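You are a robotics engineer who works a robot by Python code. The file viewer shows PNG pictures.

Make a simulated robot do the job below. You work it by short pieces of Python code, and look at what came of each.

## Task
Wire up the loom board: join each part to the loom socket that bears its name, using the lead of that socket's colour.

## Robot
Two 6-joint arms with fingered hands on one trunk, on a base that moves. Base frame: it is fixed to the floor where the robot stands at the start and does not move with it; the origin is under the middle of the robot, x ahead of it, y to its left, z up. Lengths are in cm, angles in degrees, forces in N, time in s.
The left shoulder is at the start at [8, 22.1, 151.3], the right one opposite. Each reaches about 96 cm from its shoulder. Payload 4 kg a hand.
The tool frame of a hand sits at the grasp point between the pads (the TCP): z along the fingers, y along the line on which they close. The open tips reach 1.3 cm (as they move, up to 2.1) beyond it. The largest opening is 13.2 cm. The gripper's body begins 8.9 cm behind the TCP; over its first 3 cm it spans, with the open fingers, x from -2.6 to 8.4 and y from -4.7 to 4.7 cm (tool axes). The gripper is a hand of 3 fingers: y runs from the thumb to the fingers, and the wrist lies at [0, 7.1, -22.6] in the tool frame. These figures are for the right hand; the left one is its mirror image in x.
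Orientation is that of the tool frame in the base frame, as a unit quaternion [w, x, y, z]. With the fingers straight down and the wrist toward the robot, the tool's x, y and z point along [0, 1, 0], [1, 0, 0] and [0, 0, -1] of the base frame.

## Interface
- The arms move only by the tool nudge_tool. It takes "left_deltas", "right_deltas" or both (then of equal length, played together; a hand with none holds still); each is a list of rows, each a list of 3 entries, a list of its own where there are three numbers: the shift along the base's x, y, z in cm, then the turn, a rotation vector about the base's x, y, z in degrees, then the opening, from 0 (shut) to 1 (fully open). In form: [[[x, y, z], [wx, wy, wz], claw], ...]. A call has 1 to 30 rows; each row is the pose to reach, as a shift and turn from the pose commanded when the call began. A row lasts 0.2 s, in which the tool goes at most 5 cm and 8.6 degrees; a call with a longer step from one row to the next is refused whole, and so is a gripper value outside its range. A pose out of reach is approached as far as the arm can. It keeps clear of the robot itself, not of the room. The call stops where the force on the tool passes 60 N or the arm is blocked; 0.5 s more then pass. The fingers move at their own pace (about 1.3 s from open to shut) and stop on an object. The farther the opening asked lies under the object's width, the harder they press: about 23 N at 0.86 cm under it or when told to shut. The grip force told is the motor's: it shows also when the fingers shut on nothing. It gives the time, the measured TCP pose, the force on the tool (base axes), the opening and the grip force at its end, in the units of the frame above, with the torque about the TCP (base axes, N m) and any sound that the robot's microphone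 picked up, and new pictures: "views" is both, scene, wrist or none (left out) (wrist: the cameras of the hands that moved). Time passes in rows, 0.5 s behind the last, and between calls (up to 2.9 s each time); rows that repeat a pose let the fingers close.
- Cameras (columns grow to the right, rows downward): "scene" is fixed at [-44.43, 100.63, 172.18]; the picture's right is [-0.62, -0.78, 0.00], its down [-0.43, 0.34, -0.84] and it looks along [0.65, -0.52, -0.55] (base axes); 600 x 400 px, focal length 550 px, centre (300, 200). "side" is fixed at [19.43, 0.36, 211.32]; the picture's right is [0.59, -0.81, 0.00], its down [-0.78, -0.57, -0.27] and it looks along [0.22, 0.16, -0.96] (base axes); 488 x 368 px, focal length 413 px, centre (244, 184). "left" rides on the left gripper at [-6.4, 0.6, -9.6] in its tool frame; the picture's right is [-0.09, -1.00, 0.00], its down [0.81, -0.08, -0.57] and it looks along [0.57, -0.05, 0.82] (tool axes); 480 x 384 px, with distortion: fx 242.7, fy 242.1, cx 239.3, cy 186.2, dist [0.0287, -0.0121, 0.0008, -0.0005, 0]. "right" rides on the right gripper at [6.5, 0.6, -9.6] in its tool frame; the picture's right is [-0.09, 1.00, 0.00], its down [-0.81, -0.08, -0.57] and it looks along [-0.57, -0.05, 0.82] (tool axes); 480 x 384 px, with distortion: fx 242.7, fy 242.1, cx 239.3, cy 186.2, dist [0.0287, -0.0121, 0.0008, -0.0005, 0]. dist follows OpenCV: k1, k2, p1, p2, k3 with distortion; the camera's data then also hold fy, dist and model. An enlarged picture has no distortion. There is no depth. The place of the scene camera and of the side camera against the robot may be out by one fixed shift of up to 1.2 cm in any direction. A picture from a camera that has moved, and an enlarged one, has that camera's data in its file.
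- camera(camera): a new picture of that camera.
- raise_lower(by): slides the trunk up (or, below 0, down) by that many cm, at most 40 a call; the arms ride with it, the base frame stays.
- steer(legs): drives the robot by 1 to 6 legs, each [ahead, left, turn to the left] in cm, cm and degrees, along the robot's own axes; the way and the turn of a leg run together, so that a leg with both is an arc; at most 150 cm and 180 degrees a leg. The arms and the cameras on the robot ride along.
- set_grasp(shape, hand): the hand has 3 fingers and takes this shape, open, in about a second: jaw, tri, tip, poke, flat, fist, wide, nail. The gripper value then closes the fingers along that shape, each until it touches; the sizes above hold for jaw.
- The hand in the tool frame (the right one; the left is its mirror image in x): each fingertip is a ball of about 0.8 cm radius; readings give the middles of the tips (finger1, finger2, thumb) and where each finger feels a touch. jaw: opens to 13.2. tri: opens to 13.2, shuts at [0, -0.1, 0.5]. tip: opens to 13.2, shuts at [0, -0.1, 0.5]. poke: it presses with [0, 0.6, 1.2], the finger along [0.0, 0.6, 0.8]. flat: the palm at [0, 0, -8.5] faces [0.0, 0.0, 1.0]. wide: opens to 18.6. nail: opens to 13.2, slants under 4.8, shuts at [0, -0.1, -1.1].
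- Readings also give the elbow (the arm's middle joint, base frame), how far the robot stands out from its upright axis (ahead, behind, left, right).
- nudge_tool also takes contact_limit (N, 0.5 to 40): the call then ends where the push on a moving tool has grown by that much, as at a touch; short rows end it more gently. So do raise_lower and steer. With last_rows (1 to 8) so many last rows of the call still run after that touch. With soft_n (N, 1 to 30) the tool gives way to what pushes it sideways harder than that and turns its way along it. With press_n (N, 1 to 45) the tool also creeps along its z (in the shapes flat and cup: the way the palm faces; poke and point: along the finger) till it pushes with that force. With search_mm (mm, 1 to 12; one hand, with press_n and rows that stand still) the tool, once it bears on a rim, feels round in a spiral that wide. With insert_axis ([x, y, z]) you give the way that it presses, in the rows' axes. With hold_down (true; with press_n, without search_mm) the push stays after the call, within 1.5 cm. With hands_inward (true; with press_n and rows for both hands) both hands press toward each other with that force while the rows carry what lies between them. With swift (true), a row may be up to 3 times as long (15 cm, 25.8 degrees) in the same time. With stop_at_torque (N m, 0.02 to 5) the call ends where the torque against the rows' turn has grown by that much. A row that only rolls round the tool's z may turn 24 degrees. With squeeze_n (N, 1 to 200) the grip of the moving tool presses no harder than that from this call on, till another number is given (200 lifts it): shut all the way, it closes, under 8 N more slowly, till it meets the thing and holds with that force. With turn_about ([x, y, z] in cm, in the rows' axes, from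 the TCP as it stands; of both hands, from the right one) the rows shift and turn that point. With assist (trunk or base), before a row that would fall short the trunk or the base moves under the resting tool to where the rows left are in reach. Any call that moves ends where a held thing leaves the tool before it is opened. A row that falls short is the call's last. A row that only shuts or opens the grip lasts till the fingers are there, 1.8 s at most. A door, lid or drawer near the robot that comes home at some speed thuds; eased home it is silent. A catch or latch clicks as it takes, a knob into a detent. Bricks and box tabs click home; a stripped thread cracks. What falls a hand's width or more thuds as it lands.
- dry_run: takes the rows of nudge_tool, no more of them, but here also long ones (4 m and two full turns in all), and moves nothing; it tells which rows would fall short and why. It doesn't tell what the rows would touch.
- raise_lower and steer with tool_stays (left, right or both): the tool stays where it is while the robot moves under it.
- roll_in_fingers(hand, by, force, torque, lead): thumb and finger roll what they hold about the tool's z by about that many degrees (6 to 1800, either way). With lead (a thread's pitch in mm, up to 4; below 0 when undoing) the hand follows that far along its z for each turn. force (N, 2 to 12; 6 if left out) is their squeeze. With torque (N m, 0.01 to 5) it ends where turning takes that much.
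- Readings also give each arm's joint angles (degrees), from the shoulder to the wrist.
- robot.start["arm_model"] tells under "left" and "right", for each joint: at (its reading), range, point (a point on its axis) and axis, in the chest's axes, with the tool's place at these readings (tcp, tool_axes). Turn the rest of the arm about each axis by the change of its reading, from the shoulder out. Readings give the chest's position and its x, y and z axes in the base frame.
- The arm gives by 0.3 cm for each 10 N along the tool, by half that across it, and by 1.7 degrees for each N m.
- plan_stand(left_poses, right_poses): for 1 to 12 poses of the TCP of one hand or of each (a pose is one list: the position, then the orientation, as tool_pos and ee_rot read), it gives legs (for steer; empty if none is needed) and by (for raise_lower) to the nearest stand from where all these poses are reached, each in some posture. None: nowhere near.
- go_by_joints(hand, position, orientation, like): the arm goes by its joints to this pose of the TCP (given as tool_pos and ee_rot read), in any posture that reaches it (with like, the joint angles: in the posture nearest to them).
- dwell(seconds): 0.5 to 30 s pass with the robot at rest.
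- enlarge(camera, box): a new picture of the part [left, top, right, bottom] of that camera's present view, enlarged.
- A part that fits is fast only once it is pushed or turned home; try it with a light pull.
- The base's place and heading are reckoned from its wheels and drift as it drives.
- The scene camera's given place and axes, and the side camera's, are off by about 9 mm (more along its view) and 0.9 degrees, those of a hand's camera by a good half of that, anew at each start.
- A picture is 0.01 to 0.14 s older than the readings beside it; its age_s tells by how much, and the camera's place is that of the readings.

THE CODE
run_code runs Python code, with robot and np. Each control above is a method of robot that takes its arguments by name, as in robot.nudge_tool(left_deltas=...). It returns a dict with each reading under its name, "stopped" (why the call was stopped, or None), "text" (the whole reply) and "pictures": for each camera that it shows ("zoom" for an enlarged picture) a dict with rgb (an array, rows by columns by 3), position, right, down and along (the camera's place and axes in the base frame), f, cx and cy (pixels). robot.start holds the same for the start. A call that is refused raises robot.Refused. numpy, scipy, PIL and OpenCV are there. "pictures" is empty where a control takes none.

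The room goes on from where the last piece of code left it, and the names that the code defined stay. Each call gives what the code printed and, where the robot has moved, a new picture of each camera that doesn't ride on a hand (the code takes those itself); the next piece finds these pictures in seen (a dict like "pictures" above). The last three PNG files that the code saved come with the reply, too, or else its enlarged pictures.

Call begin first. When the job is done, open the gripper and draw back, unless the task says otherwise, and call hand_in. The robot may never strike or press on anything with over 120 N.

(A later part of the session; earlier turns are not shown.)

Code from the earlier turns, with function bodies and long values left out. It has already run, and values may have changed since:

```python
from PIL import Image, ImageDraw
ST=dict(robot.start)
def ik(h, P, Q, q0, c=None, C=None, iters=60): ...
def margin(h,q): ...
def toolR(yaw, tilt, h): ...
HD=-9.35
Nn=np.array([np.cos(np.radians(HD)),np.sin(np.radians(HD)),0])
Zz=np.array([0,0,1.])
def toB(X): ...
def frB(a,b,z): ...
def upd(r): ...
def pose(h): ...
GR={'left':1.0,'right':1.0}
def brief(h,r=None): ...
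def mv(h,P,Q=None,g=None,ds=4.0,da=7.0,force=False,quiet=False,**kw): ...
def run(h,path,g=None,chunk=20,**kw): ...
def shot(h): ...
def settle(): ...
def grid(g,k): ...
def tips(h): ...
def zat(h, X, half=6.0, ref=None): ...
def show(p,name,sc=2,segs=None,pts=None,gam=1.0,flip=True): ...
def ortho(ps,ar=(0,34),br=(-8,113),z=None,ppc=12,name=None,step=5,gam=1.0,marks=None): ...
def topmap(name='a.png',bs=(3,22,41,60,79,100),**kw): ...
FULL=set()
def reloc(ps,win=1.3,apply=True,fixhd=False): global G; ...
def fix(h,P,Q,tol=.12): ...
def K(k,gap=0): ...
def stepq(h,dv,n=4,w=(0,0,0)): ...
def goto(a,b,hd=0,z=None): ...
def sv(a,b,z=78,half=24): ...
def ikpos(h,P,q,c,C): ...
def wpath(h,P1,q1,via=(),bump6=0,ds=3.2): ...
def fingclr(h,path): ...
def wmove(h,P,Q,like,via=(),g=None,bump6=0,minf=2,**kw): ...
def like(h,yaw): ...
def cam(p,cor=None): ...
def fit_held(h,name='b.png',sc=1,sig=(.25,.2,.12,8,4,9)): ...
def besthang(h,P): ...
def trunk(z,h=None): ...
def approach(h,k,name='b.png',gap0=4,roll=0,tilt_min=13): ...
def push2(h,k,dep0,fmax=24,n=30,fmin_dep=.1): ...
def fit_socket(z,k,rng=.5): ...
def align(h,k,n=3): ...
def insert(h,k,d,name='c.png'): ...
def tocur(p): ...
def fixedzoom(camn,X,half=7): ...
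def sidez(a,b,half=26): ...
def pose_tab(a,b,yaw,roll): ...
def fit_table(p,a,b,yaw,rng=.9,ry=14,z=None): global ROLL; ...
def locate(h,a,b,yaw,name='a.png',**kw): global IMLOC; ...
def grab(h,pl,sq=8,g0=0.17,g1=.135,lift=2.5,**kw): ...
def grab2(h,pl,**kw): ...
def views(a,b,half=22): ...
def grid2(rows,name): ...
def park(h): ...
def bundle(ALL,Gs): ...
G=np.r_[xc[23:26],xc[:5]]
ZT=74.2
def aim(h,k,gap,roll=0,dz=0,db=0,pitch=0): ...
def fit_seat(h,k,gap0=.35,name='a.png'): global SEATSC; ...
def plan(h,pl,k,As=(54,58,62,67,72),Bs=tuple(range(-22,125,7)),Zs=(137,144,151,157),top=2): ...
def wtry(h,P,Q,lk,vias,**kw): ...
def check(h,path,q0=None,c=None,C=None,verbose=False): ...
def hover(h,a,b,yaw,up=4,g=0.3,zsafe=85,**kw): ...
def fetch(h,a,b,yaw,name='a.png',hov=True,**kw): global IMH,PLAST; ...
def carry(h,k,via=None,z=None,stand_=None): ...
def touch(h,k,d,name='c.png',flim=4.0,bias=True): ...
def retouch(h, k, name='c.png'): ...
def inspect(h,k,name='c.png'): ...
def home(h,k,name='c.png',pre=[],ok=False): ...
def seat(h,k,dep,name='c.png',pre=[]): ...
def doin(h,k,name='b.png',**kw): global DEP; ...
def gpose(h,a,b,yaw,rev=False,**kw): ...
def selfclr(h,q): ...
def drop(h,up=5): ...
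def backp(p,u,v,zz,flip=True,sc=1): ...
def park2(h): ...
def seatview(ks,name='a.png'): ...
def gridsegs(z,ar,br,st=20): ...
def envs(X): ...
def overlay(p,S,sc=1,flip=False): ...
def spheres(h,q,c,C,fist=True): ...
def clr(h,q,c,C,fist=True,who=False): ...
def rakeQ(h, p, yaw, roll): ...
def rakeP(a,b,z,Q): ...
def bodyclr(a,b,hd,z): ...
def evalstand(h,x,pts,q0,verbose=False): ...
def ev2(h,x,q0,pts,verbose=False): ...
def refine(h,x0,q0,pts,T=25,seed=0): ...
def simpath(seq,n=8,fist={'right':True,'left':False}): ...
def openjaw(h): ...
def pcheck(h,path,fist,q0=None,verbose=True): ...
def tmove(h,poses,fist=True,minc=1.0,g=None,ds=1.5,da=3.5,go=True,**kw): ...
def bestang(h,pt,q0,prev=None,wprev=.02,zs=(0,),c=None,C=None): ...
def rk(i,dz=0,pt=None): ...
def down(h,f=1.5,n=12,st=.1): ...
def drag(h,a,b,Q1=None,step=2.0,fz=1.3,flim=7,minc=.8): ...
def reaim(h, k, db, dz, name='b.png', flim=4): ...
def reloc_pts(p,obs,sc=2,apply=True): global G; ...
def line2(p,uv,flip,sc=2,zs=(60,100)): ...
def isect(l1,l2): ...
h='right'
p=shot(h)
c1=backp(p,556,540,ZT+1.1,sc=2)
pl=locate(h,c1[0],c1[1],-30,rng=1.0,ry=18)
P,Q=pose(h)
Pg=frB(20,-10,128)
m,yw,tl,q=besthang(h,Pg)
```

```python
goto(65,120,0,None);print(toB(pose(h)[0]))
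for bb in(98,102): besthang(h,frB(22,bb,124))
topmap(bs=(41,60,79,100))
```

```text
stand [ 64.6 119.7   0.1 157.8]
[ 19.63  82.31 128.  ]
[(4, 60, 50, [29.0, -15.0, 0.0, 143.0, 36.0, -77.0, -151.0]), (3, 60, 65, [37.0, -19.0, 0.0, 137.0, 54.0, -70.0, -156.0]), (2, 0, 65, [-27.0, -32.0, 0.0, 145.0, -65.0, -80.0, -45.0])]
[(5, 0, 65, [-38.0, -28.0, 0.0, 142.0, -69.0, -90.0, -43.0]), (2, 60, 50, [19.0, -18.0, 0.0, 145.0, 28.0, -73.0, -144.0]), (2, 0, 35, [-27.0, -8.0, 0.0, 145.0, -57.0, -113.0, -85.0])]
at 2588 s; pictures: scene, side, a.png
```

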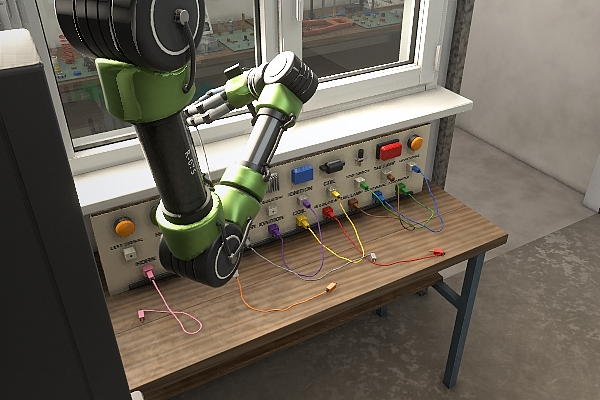

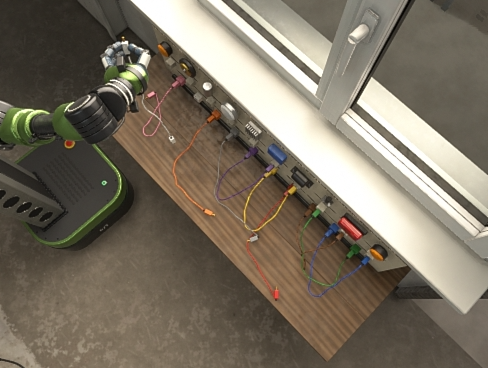

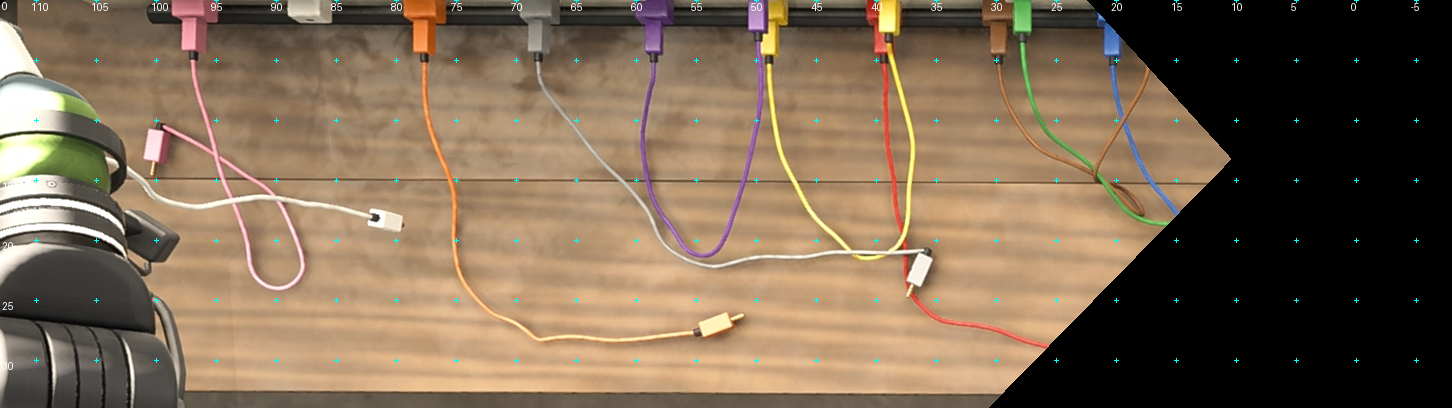

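```python
Pg=frB(21.5,63,126);m,yw,tl,q=besthang(h,Pg)
wtry(h,Pg,toolR(HD+yw,tl,h),q,[[]],ds=.8);trunk(153.5);upd(robot.dwell(seconds=10));brief(h)
Image.fromarray(sidez(20,66,18)['rgb']).save('b.png')
Bk=K('B1');P=frB(13,Bk[1],84);Q=toolR(HD,18,h)
wtry(h,P,Q,like(h,0),[[frB(21.5,66,115),frB(20,80,97)],[frB(20,66,114),frB(17,80,97)],[]],ds=1.5);settle();brief(h)
p=shot(h);reloc([p],win=1.8,fixhd=False);reloc([p],win=.9,fixhd=False)
show(p,'c.png',1,pts=[grid(G,k) for k in('B1','T0','T1','T2','T3')])
topmap(bs=(41,60,79,100))
```

```text
[(19, 0, 65, [61.0, -5.0, 0.0, 128.0, 22.0, -55.0, -126.0]), (18, 30, 50, [65.0, 13.0, 0.0, 116.0, 41.0, -82.0, -154.0]), (18, 0, 35, [51.0, 10.0, 0.0, 129.0, -4.0, -87.0, -129.0])]
right P [ 41.04  39.52 121.8 ] B [ 21.78  63.25 121.8 ] F [0.1, 0.6, 0.7] w 0.99 gf 7.9 stop None
right P [51.91 59.9  83.97] B [12.9  84.57 83.97] F [0.2, -0.1, -0.7] w 0.91 gf 7.5 stop None
reloc [ 0.88 -0.31  0.21 -0.02] {'B1': 0.2, 'T1': 0.1, 'T2': 0.3, 'T3': 0.3}
reloc [ 0.12 -0.01  0.   -0.02] {'B1': 0.1, 'T1': 0.1, 'T3': 0.1}
at 2617 s; pictures: scene, side, b.png, c.png, a.png
```

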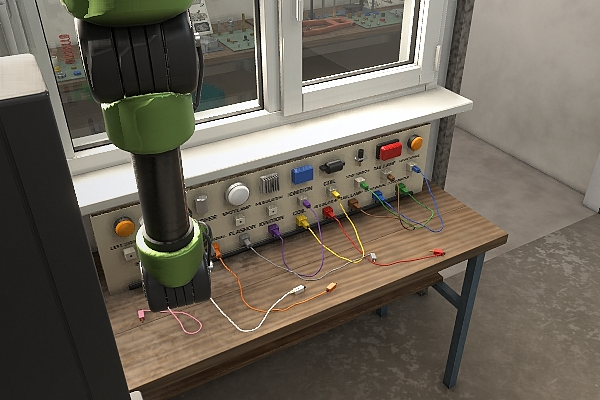

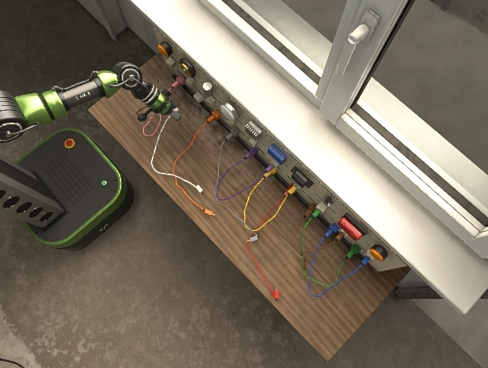

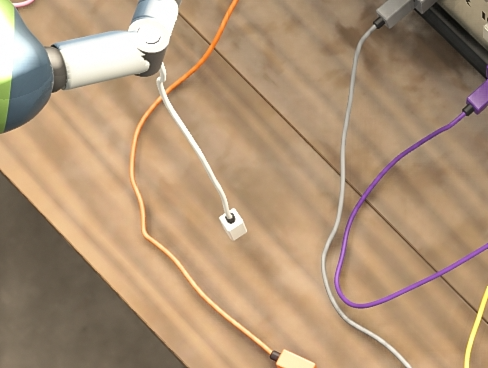

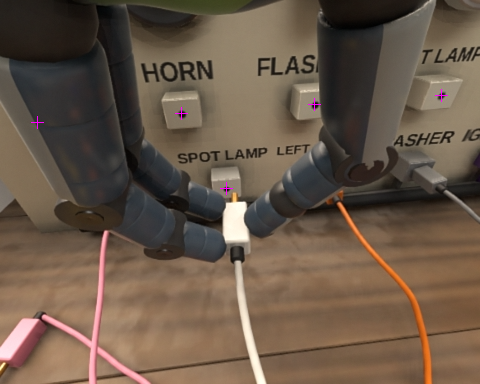

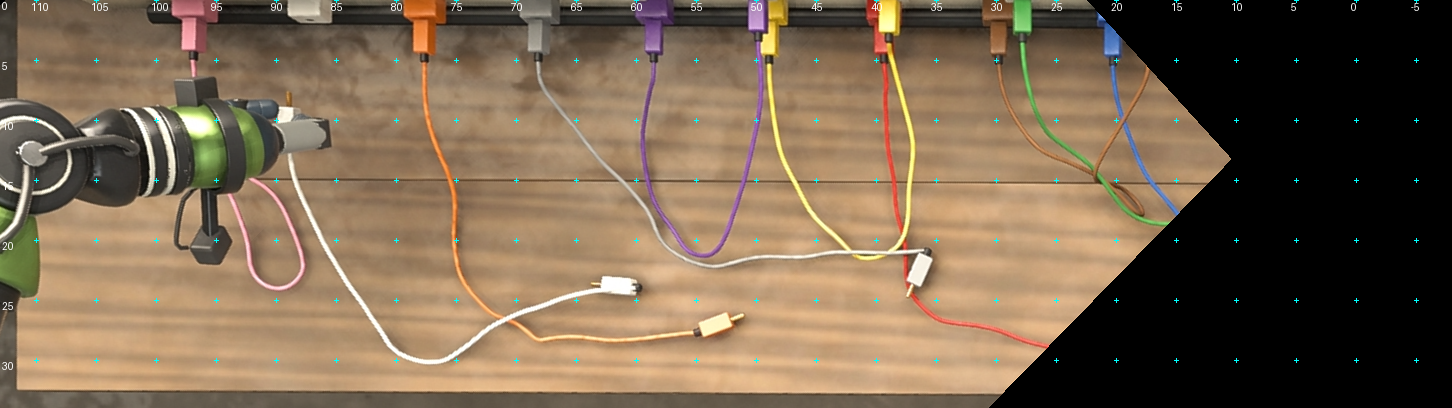

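```python
d=approach(h,'B1',name='a.png',tilt_min=14);DEP,im=touch(h,'B1',d+Zz*.08,name='b.png');print(DEP)
```

```text
held fit [-0.01 -0.02 -0.04  0.88  0.57  0.12] score 0.49 in tool [ 0.07 -0.09  0.7 ] axis [-0.98 -0.03  0.18]
meas: gap 1.29 db 0.07 dz 0.06 yaw 0.2 pitch 2.2 | plug 0.42 ring 0.99 shift -0.09 0.01
meas: gap 0.67 db 0.10 dz -0.15 yaw -0.4 pitch 2.9 | plug 0.43 ring 0.99 shift 0.04 0.01
meas: gap 0.38 db 0.07 dz 0.19 yaw -0.2 pitch 2.3 | plug 0.46 ring 0.99 shift -0.05 -0.03
meas: gap 0.56 db -0.03 dz -0.09 yaw -0.1 pitch 2.2 | plug 0.45 ring 0.99 shift 0.01 -0.00
tilt 13.9 q [8.0, 17.4, 0.0, 49.4, -46.7, -55.5, -71.6]
touch -0.18:0.2 -0.24:1.1 -0.05:1.6 -0.09:2.7 -0.00:4.5 []
-0.0015987905303103123
at 2632 s; pictures: scene, side, a.png, b.png
```

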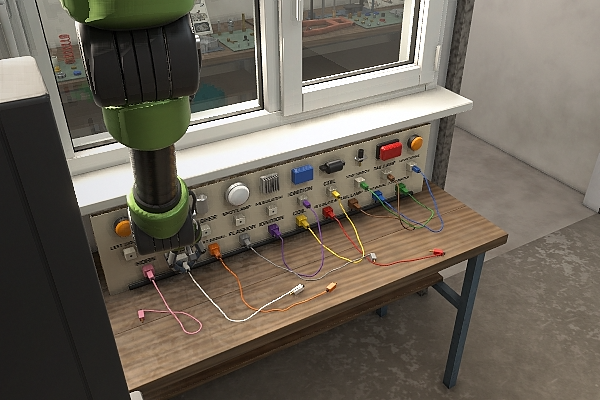

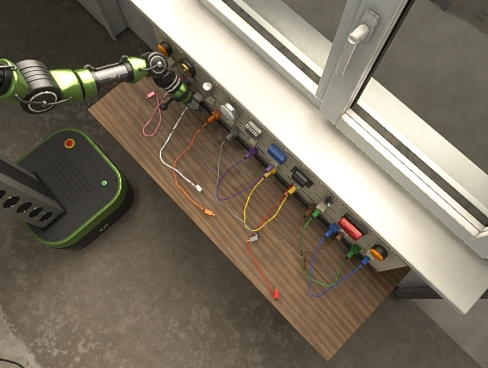

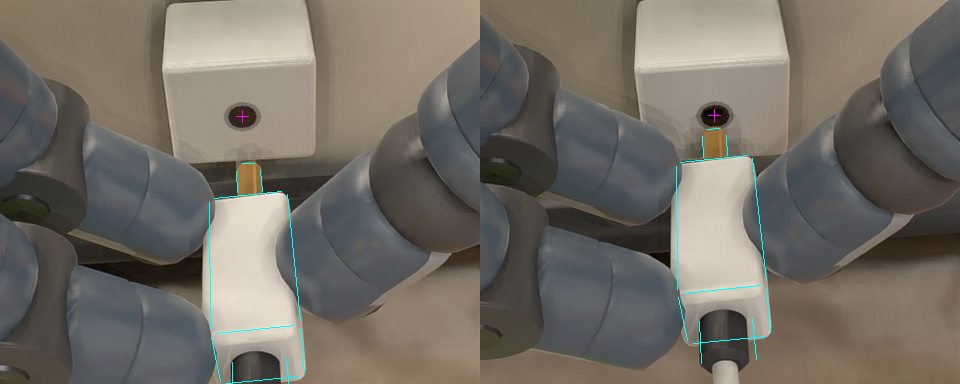

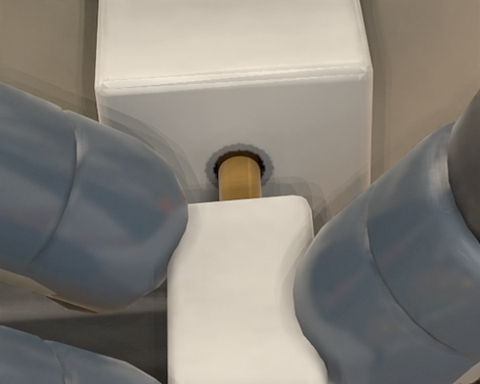

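```python
ok=seat(h,'B1',.2,name='b.png',pre=[im]);print(ok,FULL)
```

```text
B1 0.24:5 0.40:6 0.43:7 0.51:9 0.56:10 0.64:11 0.67:12 0.69:15 Flat 0.1 1.9 T [-0.05  0.13  0.03] NO SNAP
held fit [ 0.08  0.05 -0.07 -2.91  8.08  1.29] score 0.39 in tool [ 0.03 -0.07  0.73] axis [-0.94 -0.01  0.34]
seat B1: gap 0.52 roll -12 pitch 2.4 yaw -0.4 shift -0.01 -0.15 scores [0.57 0.29]
regrip err [-0.16  0.34 -0.  ] F [0.32, 0.28, -0.16] w 1.01
['right_fingertips: [[1.12, 0.99, 0.54], [-1.16, 1.02, 0.52], [-0.03, -1.5, 0.31]]', 'right_touch: [[1.04, 0.51, 0.62], [-1.11, 0.47, 0.44], [0.0, -0.72, 0.32]]']
B1 0.74:3 0.77:6 0.83:9 0.80:10 0.85:11 0.96:13 0.96:14 0.98:18 Flat 1.2 0.3 T [-0.    0.14  0.1 ] NO SNAP
seat B1: gap 0.56 roll -17 pitch -2.2 yaw 3.0 shift 0.12 -0.03 scores [0.5 0.3]
regrip err [ 0.11 -0.09 -0.03] F [-0.39, 1.17, 0.31] w 0.64
['right_fingertips: [[1.18, 0.9, 0.48], [-1.19, 1.29, 0.67], [0.12, -1.19, 0.52]]', 'right_touch: [[0.93, 0.4, 0.3], [-1.17, 0.68, 0.56], [-0.04, -0.58, 0.42]]']
B1 0.70:3 0.70:4 0.74:7 0.85:8 1.04:8['heard: snap'] Flat 1.5 0.1 T [0.01 0.02 0.04] SNAP
extra 0.02:10 0.04:12
seat B1: gap 0.16 roll -18 pitch -2.1 yaw 1.2 shift -0.02 0.10 scores [0.5  0.32]
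True {'B5', 'T8', 'T6', 'B7', 'B2', 'B1', 'B4', 'B3', 'B8', 'B0', 'T9', 'B6', 'B9', 'T7', 'T5'}
at 2686 s; pictures: scene, side, b.png
```

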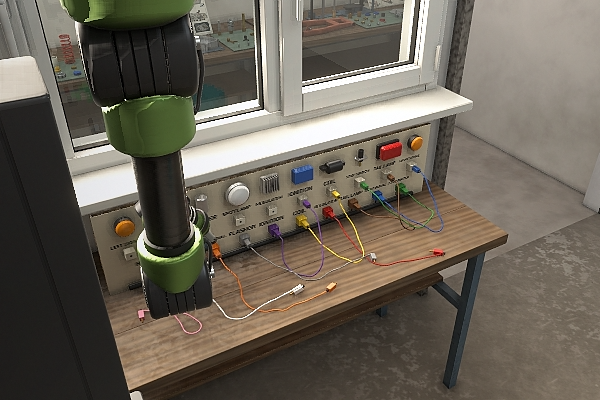

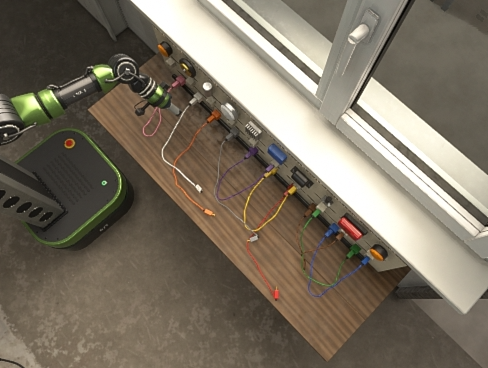

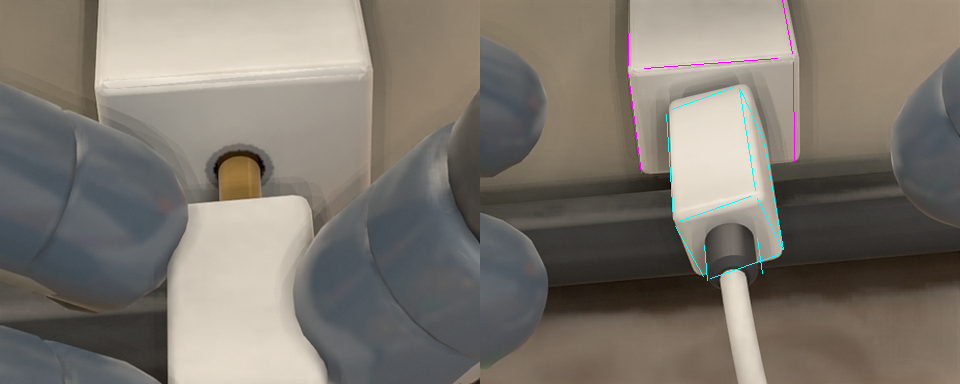

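```python
mv(h,pose(h)[0]+[0,0,3]-Nn*3,quiet=True,force=True)
hover(h,12.2,99.6,172-360,rev=True) if False else None
P,Q=gpose(h,12.2,99.6,172,rev=True)
wtry(h,P+[0,0,4.5],Q,like(h,-8),[[frB(14,99,87)]],g=.3);settle()
pl=locate(h,12.2,99.6,172,rng=1.1,ry=18);show(shot(h),'b.png',1);print(pl,ST[h+'_joint angles'])
for yw,tgt in((-100,(20,103)),(-125,(20,103)),(-140,(21,103))):
    P,Q=gpose(h,*tgt,yw+180,rev=True);q,e=ik(h,P,Q,like(h,yw));print(yw,q.round(0),round(e,2),margin(h,q).min().round(0))
```

```text
plug a 12.56 b 99.29 yaw 171.7 roll -0 score 0.62
(np.float64(12.558439143050608), np.float64(99.29230099387611), np.float64(171.7314147751308)) [-9.3, 16.0, 0.0, 53.7, -35.4, -83.1, -65.1]
-100 [ -5.  16.   0.  45.   9. -97.  13.] 0.02 18.0
-125 [ -2.  14.   0.  48.  21. -93.  32.] 0.0 22.0
-140 [ -1.  10.   0.  54.  27. -90.  43.] 0.0 25.0
at 2690 s; pictures: scene, side, a.png, b.png
```

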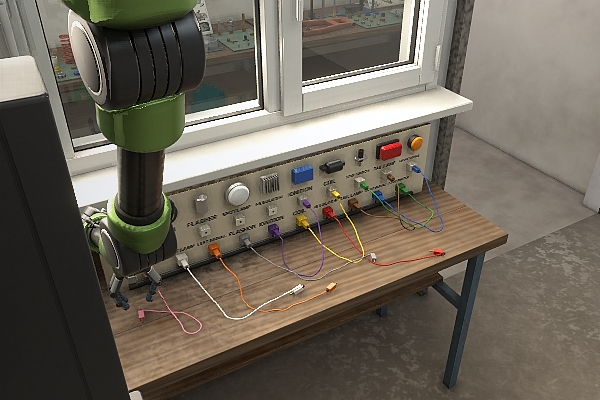

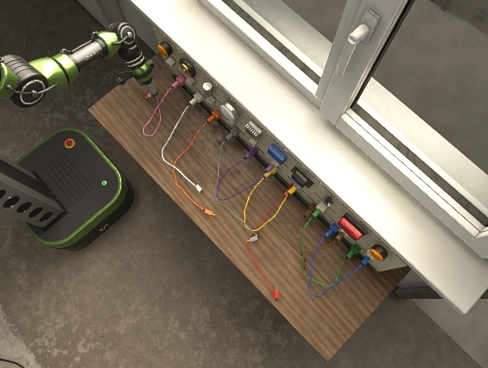

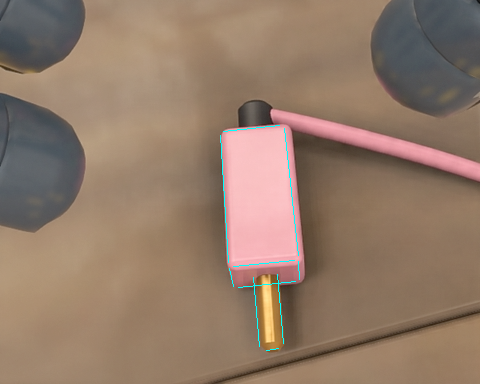

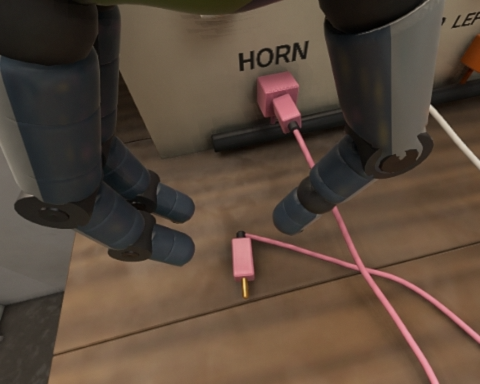

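```python
grab(h,pl,lift=2.0,rev=True,g0=.17,g1=.14,low=.88)
P,Q=gpose(h,18,103,55,rev=True,low=.88)
mv(h,P+[0,0,2.2],Q,ds=1,da=4);mv(h,P+[0,0,.2],Q,ds=.5,contact_limit=4,force=True,quiet=True);drop(h,up=6)
hover(h,18,103,55);pl=locate(h,18,103,55,rng=1.1,ry=25);show(shot(h),'b.png',1);print(pl,ST[h+'_joint angles'])
```

```text
plug a 12.59 b 99.34 yaw 170.1 roll 0 score 0.70
tips over table [0.91 0.9  0.92] err(tool) [ 0.04 -0.16 -0.06] F [-0.38 -0.18  1.9 ]
F [-0.13, -0.39, 0.56] w 1.11
w 1.11 gf 8.3
['right_fingertips: [[1.22, 1.29, 0.51], [-1.22, 1.28, 0.46], [-0.08, -1.31, 0.33]]', 'right_touch: [[1.2, 0.75, 0.37], [-1.14, 0.78, 0.53], [-0.02, -0.62, 0.38]]']
check right: err 0.00 margin 16 jump 4 arm 0.5 body 5.4 self 19.8 q [ -2.  15.   0.  50.  21. -96.  33.]
Traceback (most recent call last):
  File "code240", line 3, in <module>
    mv(h,P+[0,0,2.2],Q,ds=1,da=4);mv(h,P+[0,0,.2],Q,ds=.5,contact_limit=4,force=True,quiet=True);drop(h,up=6)
    ~~^^^^^^^^^^^^^^^^^^^^^^^^^^^
  File "code9", line 58, in mv
    if not ck['ok'] and not force: raise RuntimeError('bad path '+str(ck))
                                   ^^^^^^^^^^^^^^^^^^^^^^^^^^^^^^^^^^^^^^^
RuntimeError: bad path {'ok': np.False_, 'err': np.float64(8.188227513436973e-05), 'margin': np.float64(16.288418856199), 'arm': np.float64(0.48728258776606026), 'body': np.float64(5.417977181606464), 'q': array([ -2.26,  15.09,   0.  ,  50.13,  21.09, -96.13,  32.8 ]), 'jump': np.float64(3.6396962470192378), 'self': np.float64(19.793260129410257)}
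at 2701 s; pictures: scene, side, 3098_zoom.png
```

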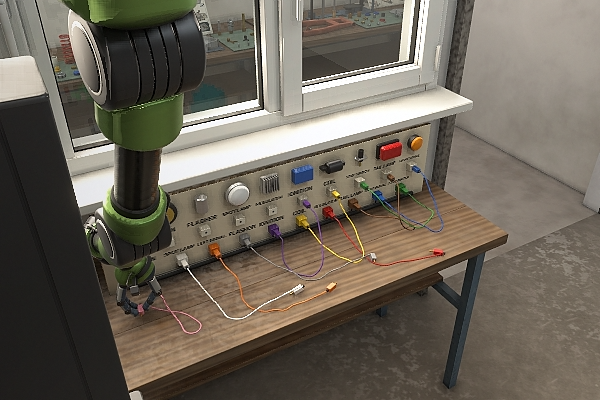

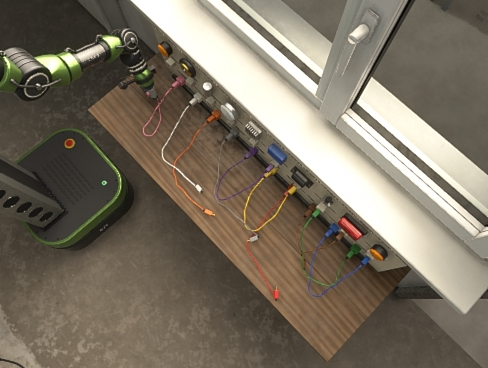

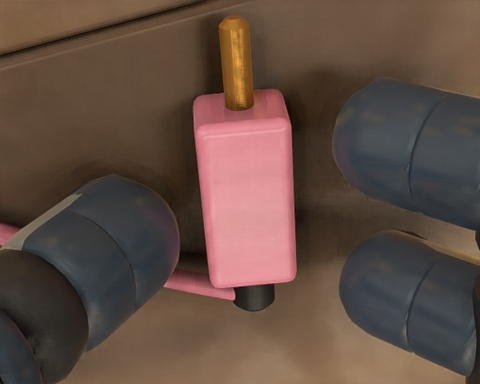

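```python
mv(h,frB(21,102,pose(h)[0][2]),ds=1)
P,Q=gpose(h,21,103,55,rev=True,low=.88)
mv(h,P+[0,0,2.2],Q,ds=1,da=4);mv(h,P+[0,0,.2],Q,ds=.5,contact_limit=4,force=True,quiet=True);drop(h,up=6)
hover(h,21,103,55);pl=locate(h,21,103,55,rng=1.1,ry=25);show(shot(h),'b.png',1);print(pl,ST[h+'_joint angles'])
```

```text
right P [45.05 77.84 77.74] B [ 20.7  101.9   77.74] F [-0.1, 0.0, -1.1] w 0.99 gf 8.2 stop None
right P [44.77 79.01 77.88] B [ 21.07 103.05  77.88] F [-0.4, 0.2, -0.6] w 1.0 gf 8.1 stop None
plug a 21.16 b 103.25 yaw 86.6 roll -0 score 0.28
(np.float64(21.1602326847803), np.float64(103.25255936076807), np.float64(86.61893930705835)) [-9.9, -9.8, 0.0, 83.4, -26.7, -45.7, -118.7]
at 2725 s; pictures: scene, side, a.png, b.png
```

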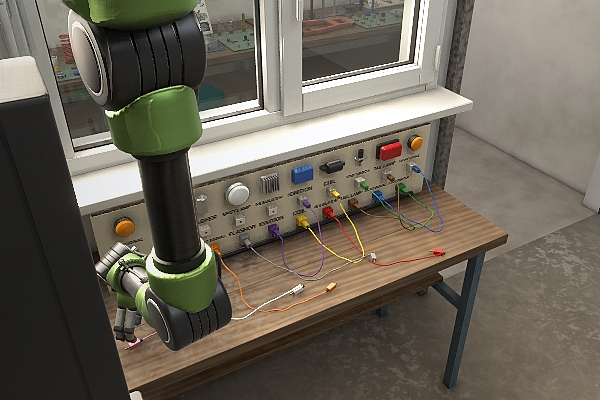

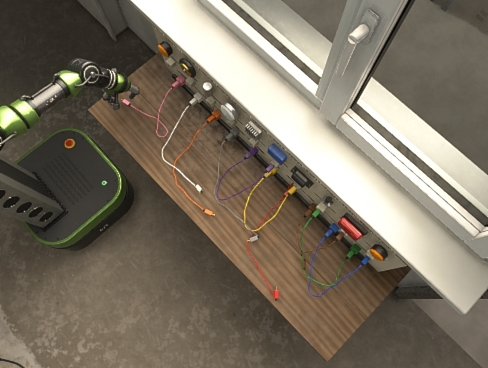

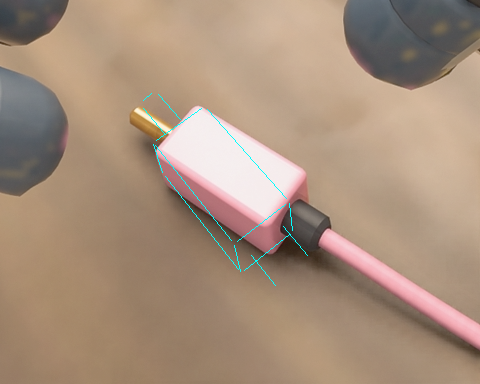

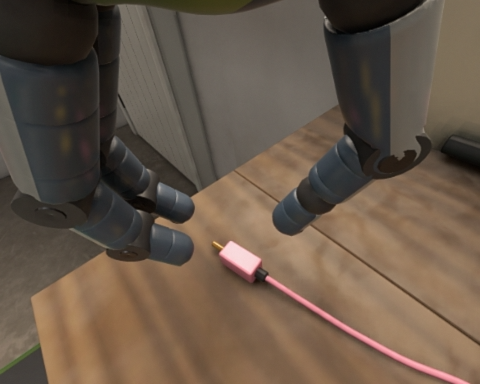

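```python
pl=locate(h,21,103.2,104,rng=.9,ry=14);print(pl)
o=plan('right',pl,'T1',top=4)
```

```text
plug a 20.91 b 103.27 yaw 102.2 roll 0 score 0.68
(np.float64(20.909490669585722), np.float64(103.26974322061362), np.float64(102.2389961498931))
right T1 (15, (62, 104, 0, 144), [-30.0, -5.0, 0.0, 88.0, -6.0, -48.0, -156.0], [-16.0, 12.0, 0.0, 85.0, -42.0, -96.0, -75.0])
right T1 (17, (62, 104, 0, 151), [-30.0, -1.0, 0.0, 72.0, -8.0, -35.0, -154.0], [-16.0, 13.0, 0.0, 72.0, -42.0, -87.0, -67.0])
right T1 (19, (62, 104, 0, 157), [-30.0, 5.0, 0.0, 53.0, -11.0, -23.0, -149.0], [-16.0, 17.0, 0.0, 57.0, -43.0, -79.0, -59.0])
right T1 (19, (62, 97, 0, 151), [-40.0, 5.0, 0.0, 64.0, -16.0, -36.0, -139.0], [-24.0, 18.0, 0.0, 66.0, -41.0, -91.0, -60.0])
at 2725 s; pictures: a.png
```

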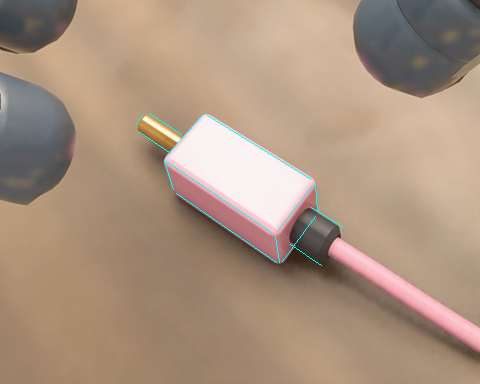

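```python
wtry(h,frB(17,98,90),toolR(HD,18,h),like(h,0),[[frB(21,102,88)]],g=.3)
goto(63,102,0,151);settle();p=shot(h);reloc([p],win=1.3)
ok=fetch(h,20.9,103.3,102,back=.1);print(ST[h+'_joint angles'])
```

```text
stand [ 62.5 102.5  -0.7 151.2]
reloc [0.16 0.05 0.34 0.03] {'T1': 0.2, 'T2': 0.1, 'T4': 0.4}
plug a 20.87 b 103.29 yaw 101.7 roll 0 score 0.63
plug a 20.87 b 103.08 yaw 102.0 roll 0 score 0.64
tips over table [0.96 1.27 0.9 ] err(tool) [-0.06  0.08 -0.01] F [-0.39 -1.13  4.18]
F [0.61, 0.05, 1.92] w 0.98
w 0.96 gf 8.3
['right_fingertips: [[1.22, 1.19, 0.46], [-1.19, 1.17, 0.54], [-0.04, -1.36, 0.27]]', 'right_touch: [[1.12, 0.58, 0.51], [-1.1, 0.56, 0.51], [0.0, -0.68, 0.35]]']
held fit [-0.02  0.05  0.04  0.18  0.69  0.39] score 0.49 in tool [ 0.07 -0.09  0.65] axis [-0.99  0.01  0.15]
GOOD
[-33.3, -0.4, 0.0, 73.8, -9.5, -38.8, -150.7]
at 2747 s; pictures: scene, side, a.png
```

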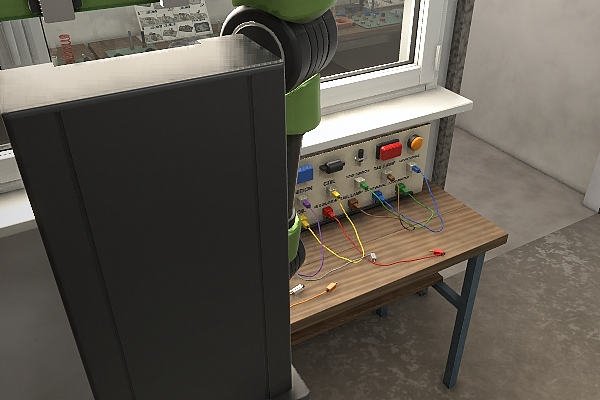

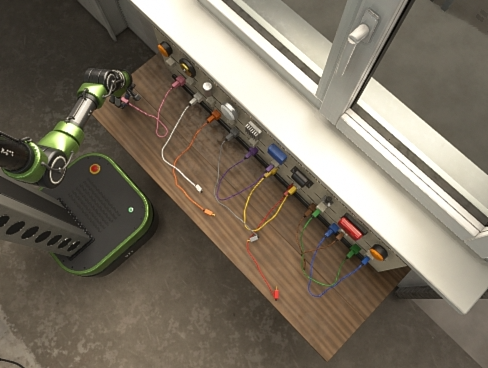

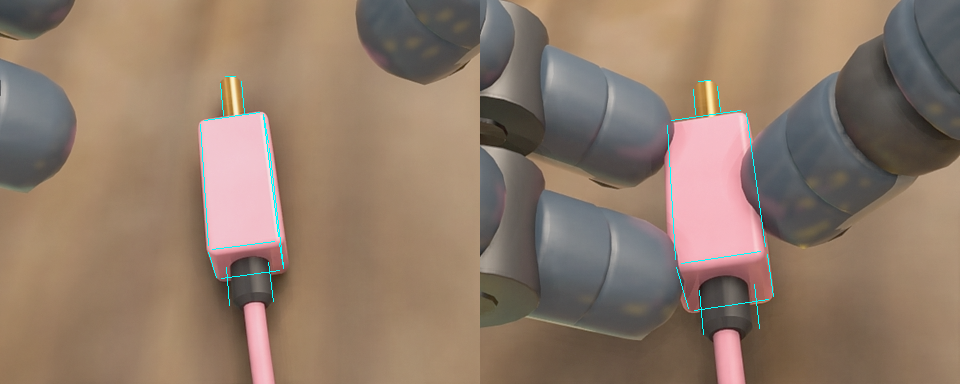

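```python
def tosock(h,k,vias):
    P,Q=pose(h);mv(h,P+[0,0,3],Q,force=True,quiet=True)
    Bk=K(k);wtry(h,frB(13,Bk[1],87.2),toolR(HD,18,h),like(h,0),vias,ds=1.6);settle()
    p=shot(h)
    try: reloc([p],win=1.1,fixhd=True)
    except Exception as e: print('no reloc',e)
    return show(p,'c.png',1,gam=.8,pts=[grid(G,k)])
tosock(h,'T1',[[frB(21,97,86),frB(19,89,88)],[]])
d=approach(h,'T1',name='a.png',tilt_min=14);DEP,im=touch(h,'T1',d+Zz*.08,name='b.png');print(DEP,ST[h+'_wrist_torque'])
```

```text
reloc [ 0.    0.1  -0.08  0.03] {'T1': 0.2, 'T3': 0.6}
held fit [ 0.02 -0.01 -0.04  3.55  2.31  1.65] score 0.58 in tool [ 0.06 -0.1   0.7 ] axis [-0.98  0.04  0.19]
meas: gap 1.08 db 0.04 dz 0.03 yaw -0.2 pitch 3.4 | plug 0.50 ring 0.99 shift 0.05 -0.00
meas: gap 0.53 db -0.11 dz 0.04 yaw -0.6 pitch 2.2 | plug 0.49 ring 0.98 shift 0.12 -0.01
meas: gap 0.64 db 0.03 dz -0.04 yaw -0.9 pitch 2.0 | plug 0.51 ring 0.98 shift 0.08 0.00
tilt 13.4 q [-19.2, 13.3, 0.0, 71.7, -41.5, -89.2, -62.7]
touch -0.41:-0.0 -0.07:0.6 -0.00:1.0 0.06:2.4 0.09:4.1 []
0.09065367476575414 [0.02, 0.02, 0.04]
at 2765 s; pictures: scene, side, c.png, a.png, b.png
```

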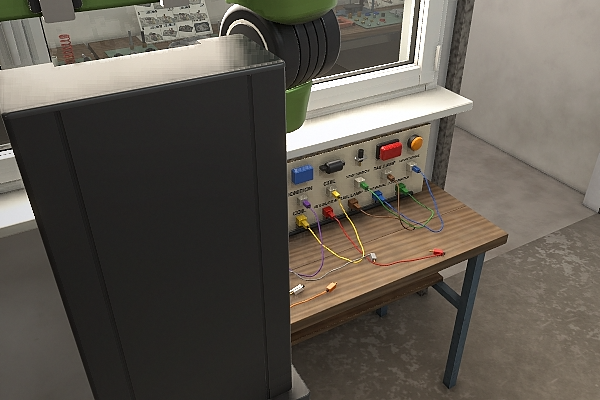

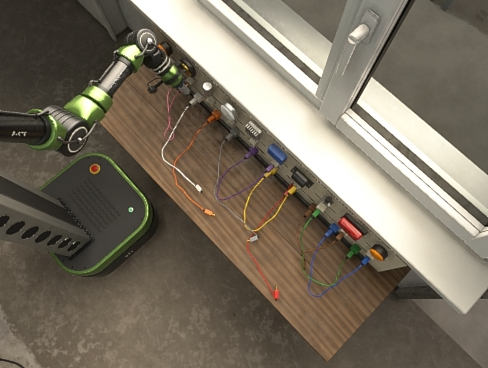

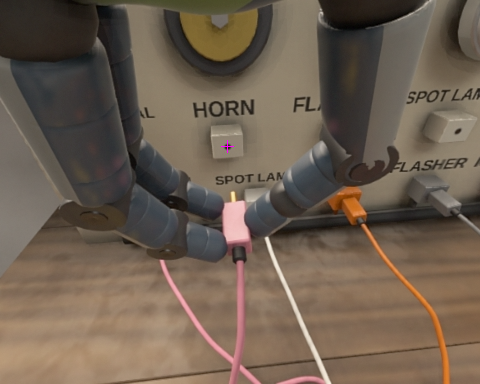

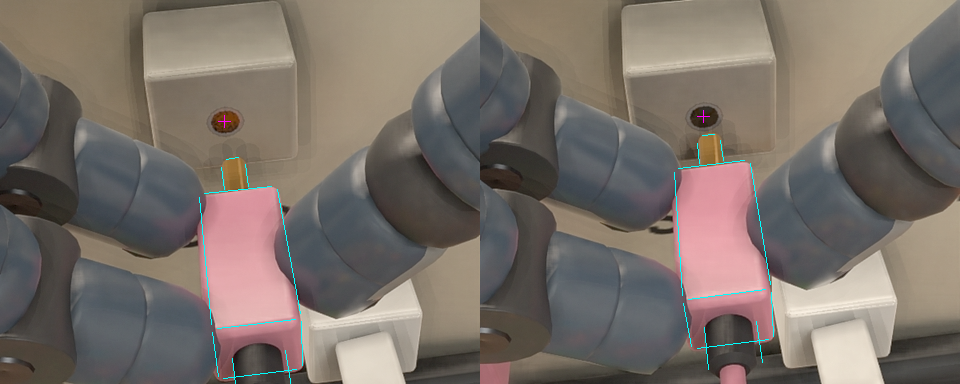

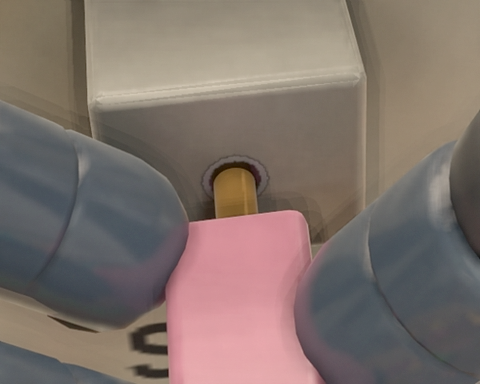

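```python
ok=seat(h,'T1',.17,name='b.png',pre=[im]);print(ok,FULL)
```

```text
T1 0.21:5 0.25:8 0.45:10 0.48:12 0.44:14 Flat 0.7 2.6 T [-0.    0.06 -0.03] NO SNAP
held fit [-0.06  0.03  0.06 -3.5   4.27 -0.21] score 0.39 in tool [ 0.15 -0.03  0.55] axis [-0.96  0.01  0.27]
too shallow, still held 0.4375340325880672 0.046269644846006416
False {'B5', 'T8', 'T6', 'B7', 'B2', 'B1', 'B4', 'B3', 'B8', 'B0', 'T9', 'B6', 'B9', 'T7', 'T5'}
at 2770 s; pictures: scene, side, b.png
```

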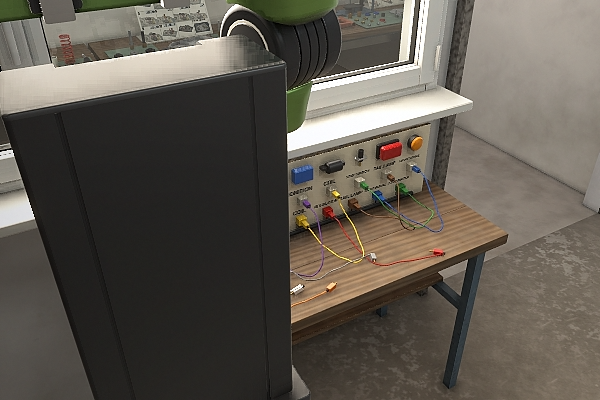

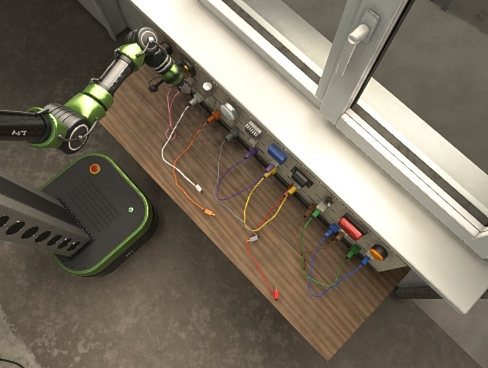

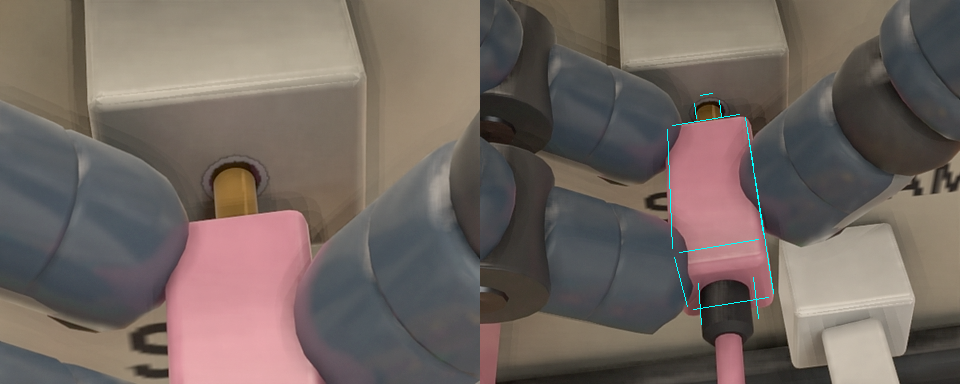

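```python
ok=home(h,'T1','b.png',[im]);print(ok,FULL)
```

```text
seat T1: gap 0.73 roll -9 pitch 2.4 yaw -0.5 shift 0.06 -0.06 scores [0.5  0.31]
regrip err [0.02 0.2  0.11] F [-0.49, -0.47, 0.03] w 0.81
['right_fingertips: [[1.16, 1.29, 0.53], [-1.19, 1.18, 0.48], [0.04, -1.2, 0.42]]', 'right_touch: [[0.76, 0.82, 0.64], [-1.16, 0.64, 0.47], [-0.09, -0.57, 0.47]]']
T1 0.52:3 0.58:6 0.63:10 0.72:11 0.64:13 0.82:13 0.79:14 0.81:14 0.94:13 0.95:16 0.96:19['heard: snap'] Flat 0.4 1.1 T [0.05 0.13 0.13] SNAP
extra 0.01:22
seat T1: gap 0.17 roll -8 pitch 0.3 yaw -1.4 shift 0.07 -0.06 scores [0.46 0.31]
True {'B5', 'T8', 'T6', 'B7', 'B2', 'B1', 'B4', 'B3', 'B8', 'B0', 'T9', 'B6', 'B9', 'T7', 'T5', 'T1'}
at 2801 s; pictures: scene, side, b.png
```

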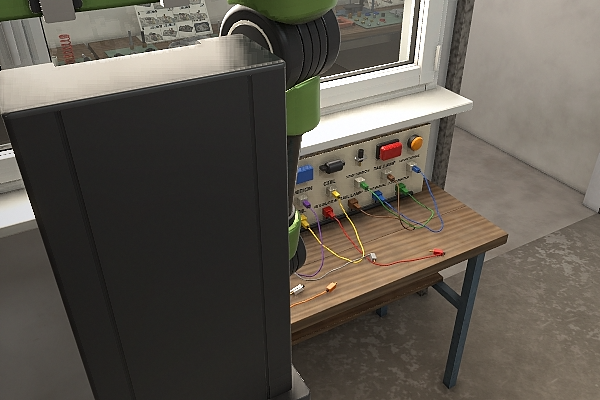

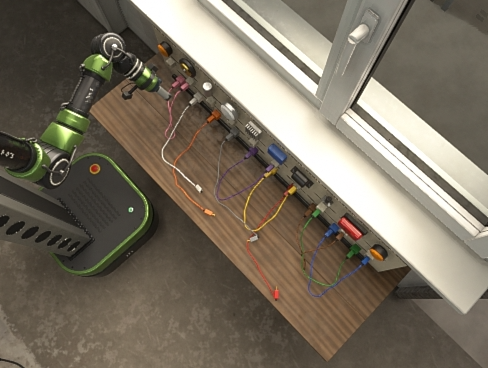

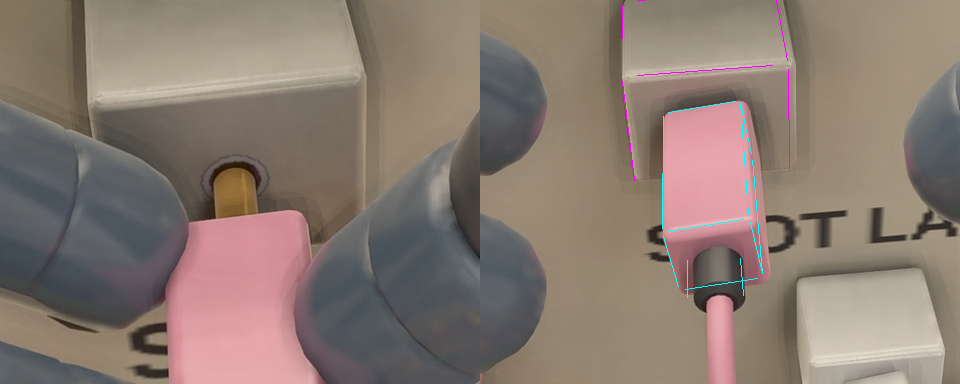

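```python
wtry(h,frB(24,61,83),toolR(HD,10,h),like(h,0),[[frB(19,84,92),frB(22,66,88)]],g=.3);settle()
z=zat(h,frB(23.7,61,ZT+.6),6);show(z,'b.png',2,gam=1.2)
seatview(['T1','B0','B1','B2','B3','T5'])
```

```text
at 2804 s; pictures: scene, side, b.png, a.png
```

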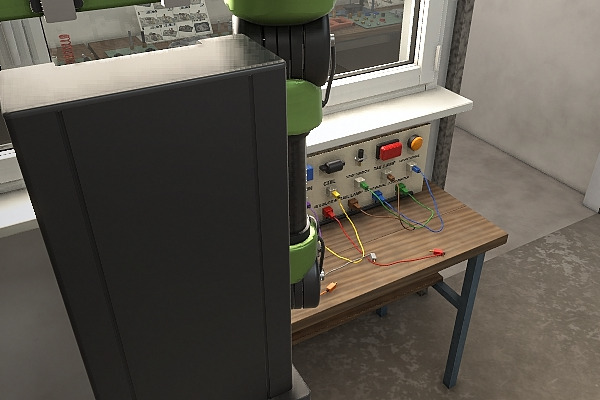

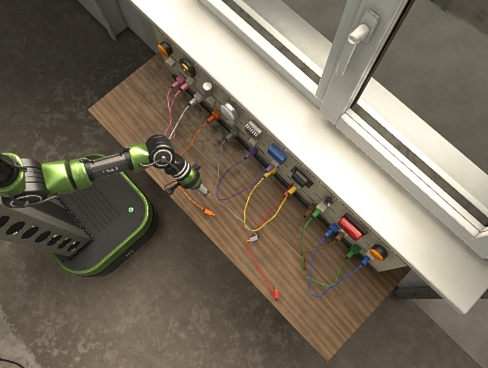

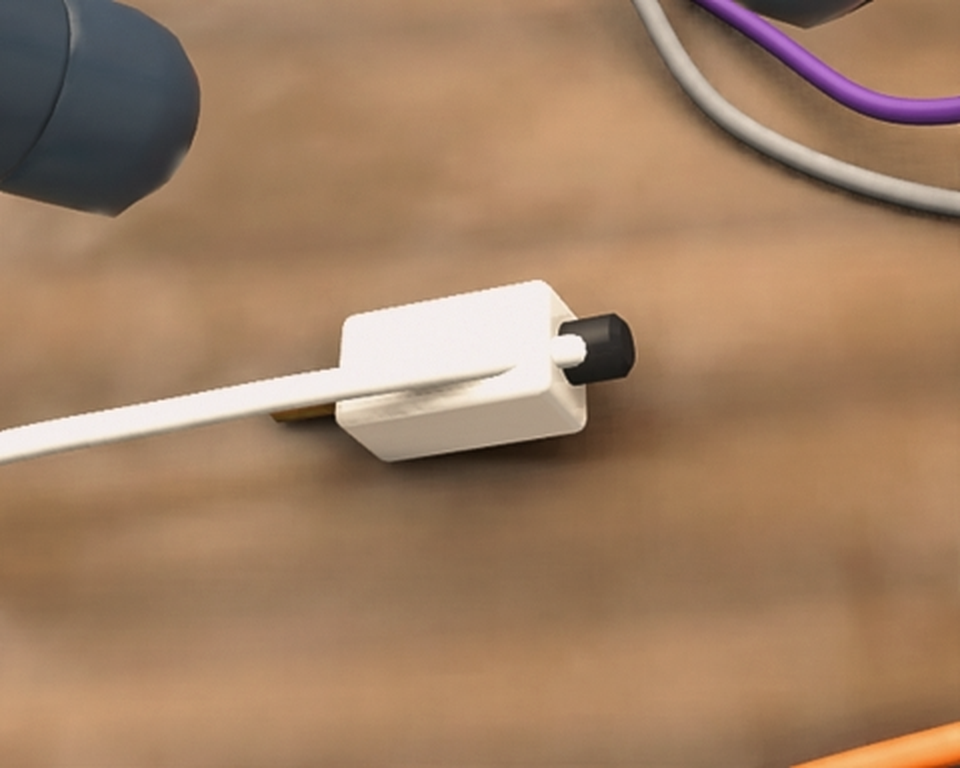

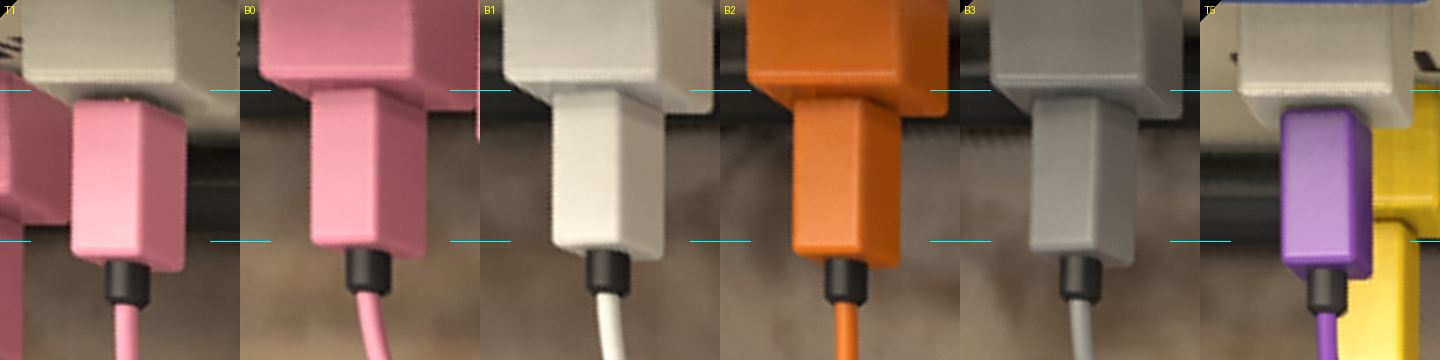

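```python
p=shot(h);ortho([z,p],ar=(12,32),br=(50,80),z=ZT+.2,ppc=30,name='a.png',step=2)
def pinchdrag(h,a,b,yaw,path,zsafe=84):
    P,Q=pose(h)
    upd(robot.set_grasp(shape='tip',hand=h));GR[h]=.12
    Qc=toolR(HD+yaw,0,h);Pc=frB(a,b,ZT+1.3)
    wtry(h,Pc+[0,0,3.5],Qc,like(h,yaw),[[Pc+[0,0,7]],[]],g=.12);fix(h,Pc+[0,0,3.5],Qc,.2);settle()
    im0=show(zat(h,frB(a,b,ZT+.2),6),None,1,pts=[t-[0,0,t[2]-ZT] for t in tips(h)],gam=.8)
    if path is None: return im0
    mv(h,Pc+[0,0,.5],Qc,ds=.6,force=True,quiet=True,contact_limit=4);settle()
    for i in range(9):
        F,s=stepq(h,[0,0,-.1])
        if F[2]>1.3:break
    run(h,[pose(h)]*3,0,squeeze_n=6);settle();zc=pose(h)[0][2]+.15
    for a1,b1 in path: mv(h,frB(a1,b1,zc),Qc,ds=.6,contact_limit=4,force=True,quiet=True)
    settle();im1=show(shot(h),None,1,gam=.8)
    run(h,[pose(h)]*2,0.15);P,Q=pose(h);mv(h,P+[0,0,6],ds=1,force=True,quiet=True)
    upd(robot.set_grasp(shape='jaw',hand=h));run(h,[pose(h)]*2,0.3);settle()
    return im0,im1
```

```text
at 2804 s; pictures: a.png
```

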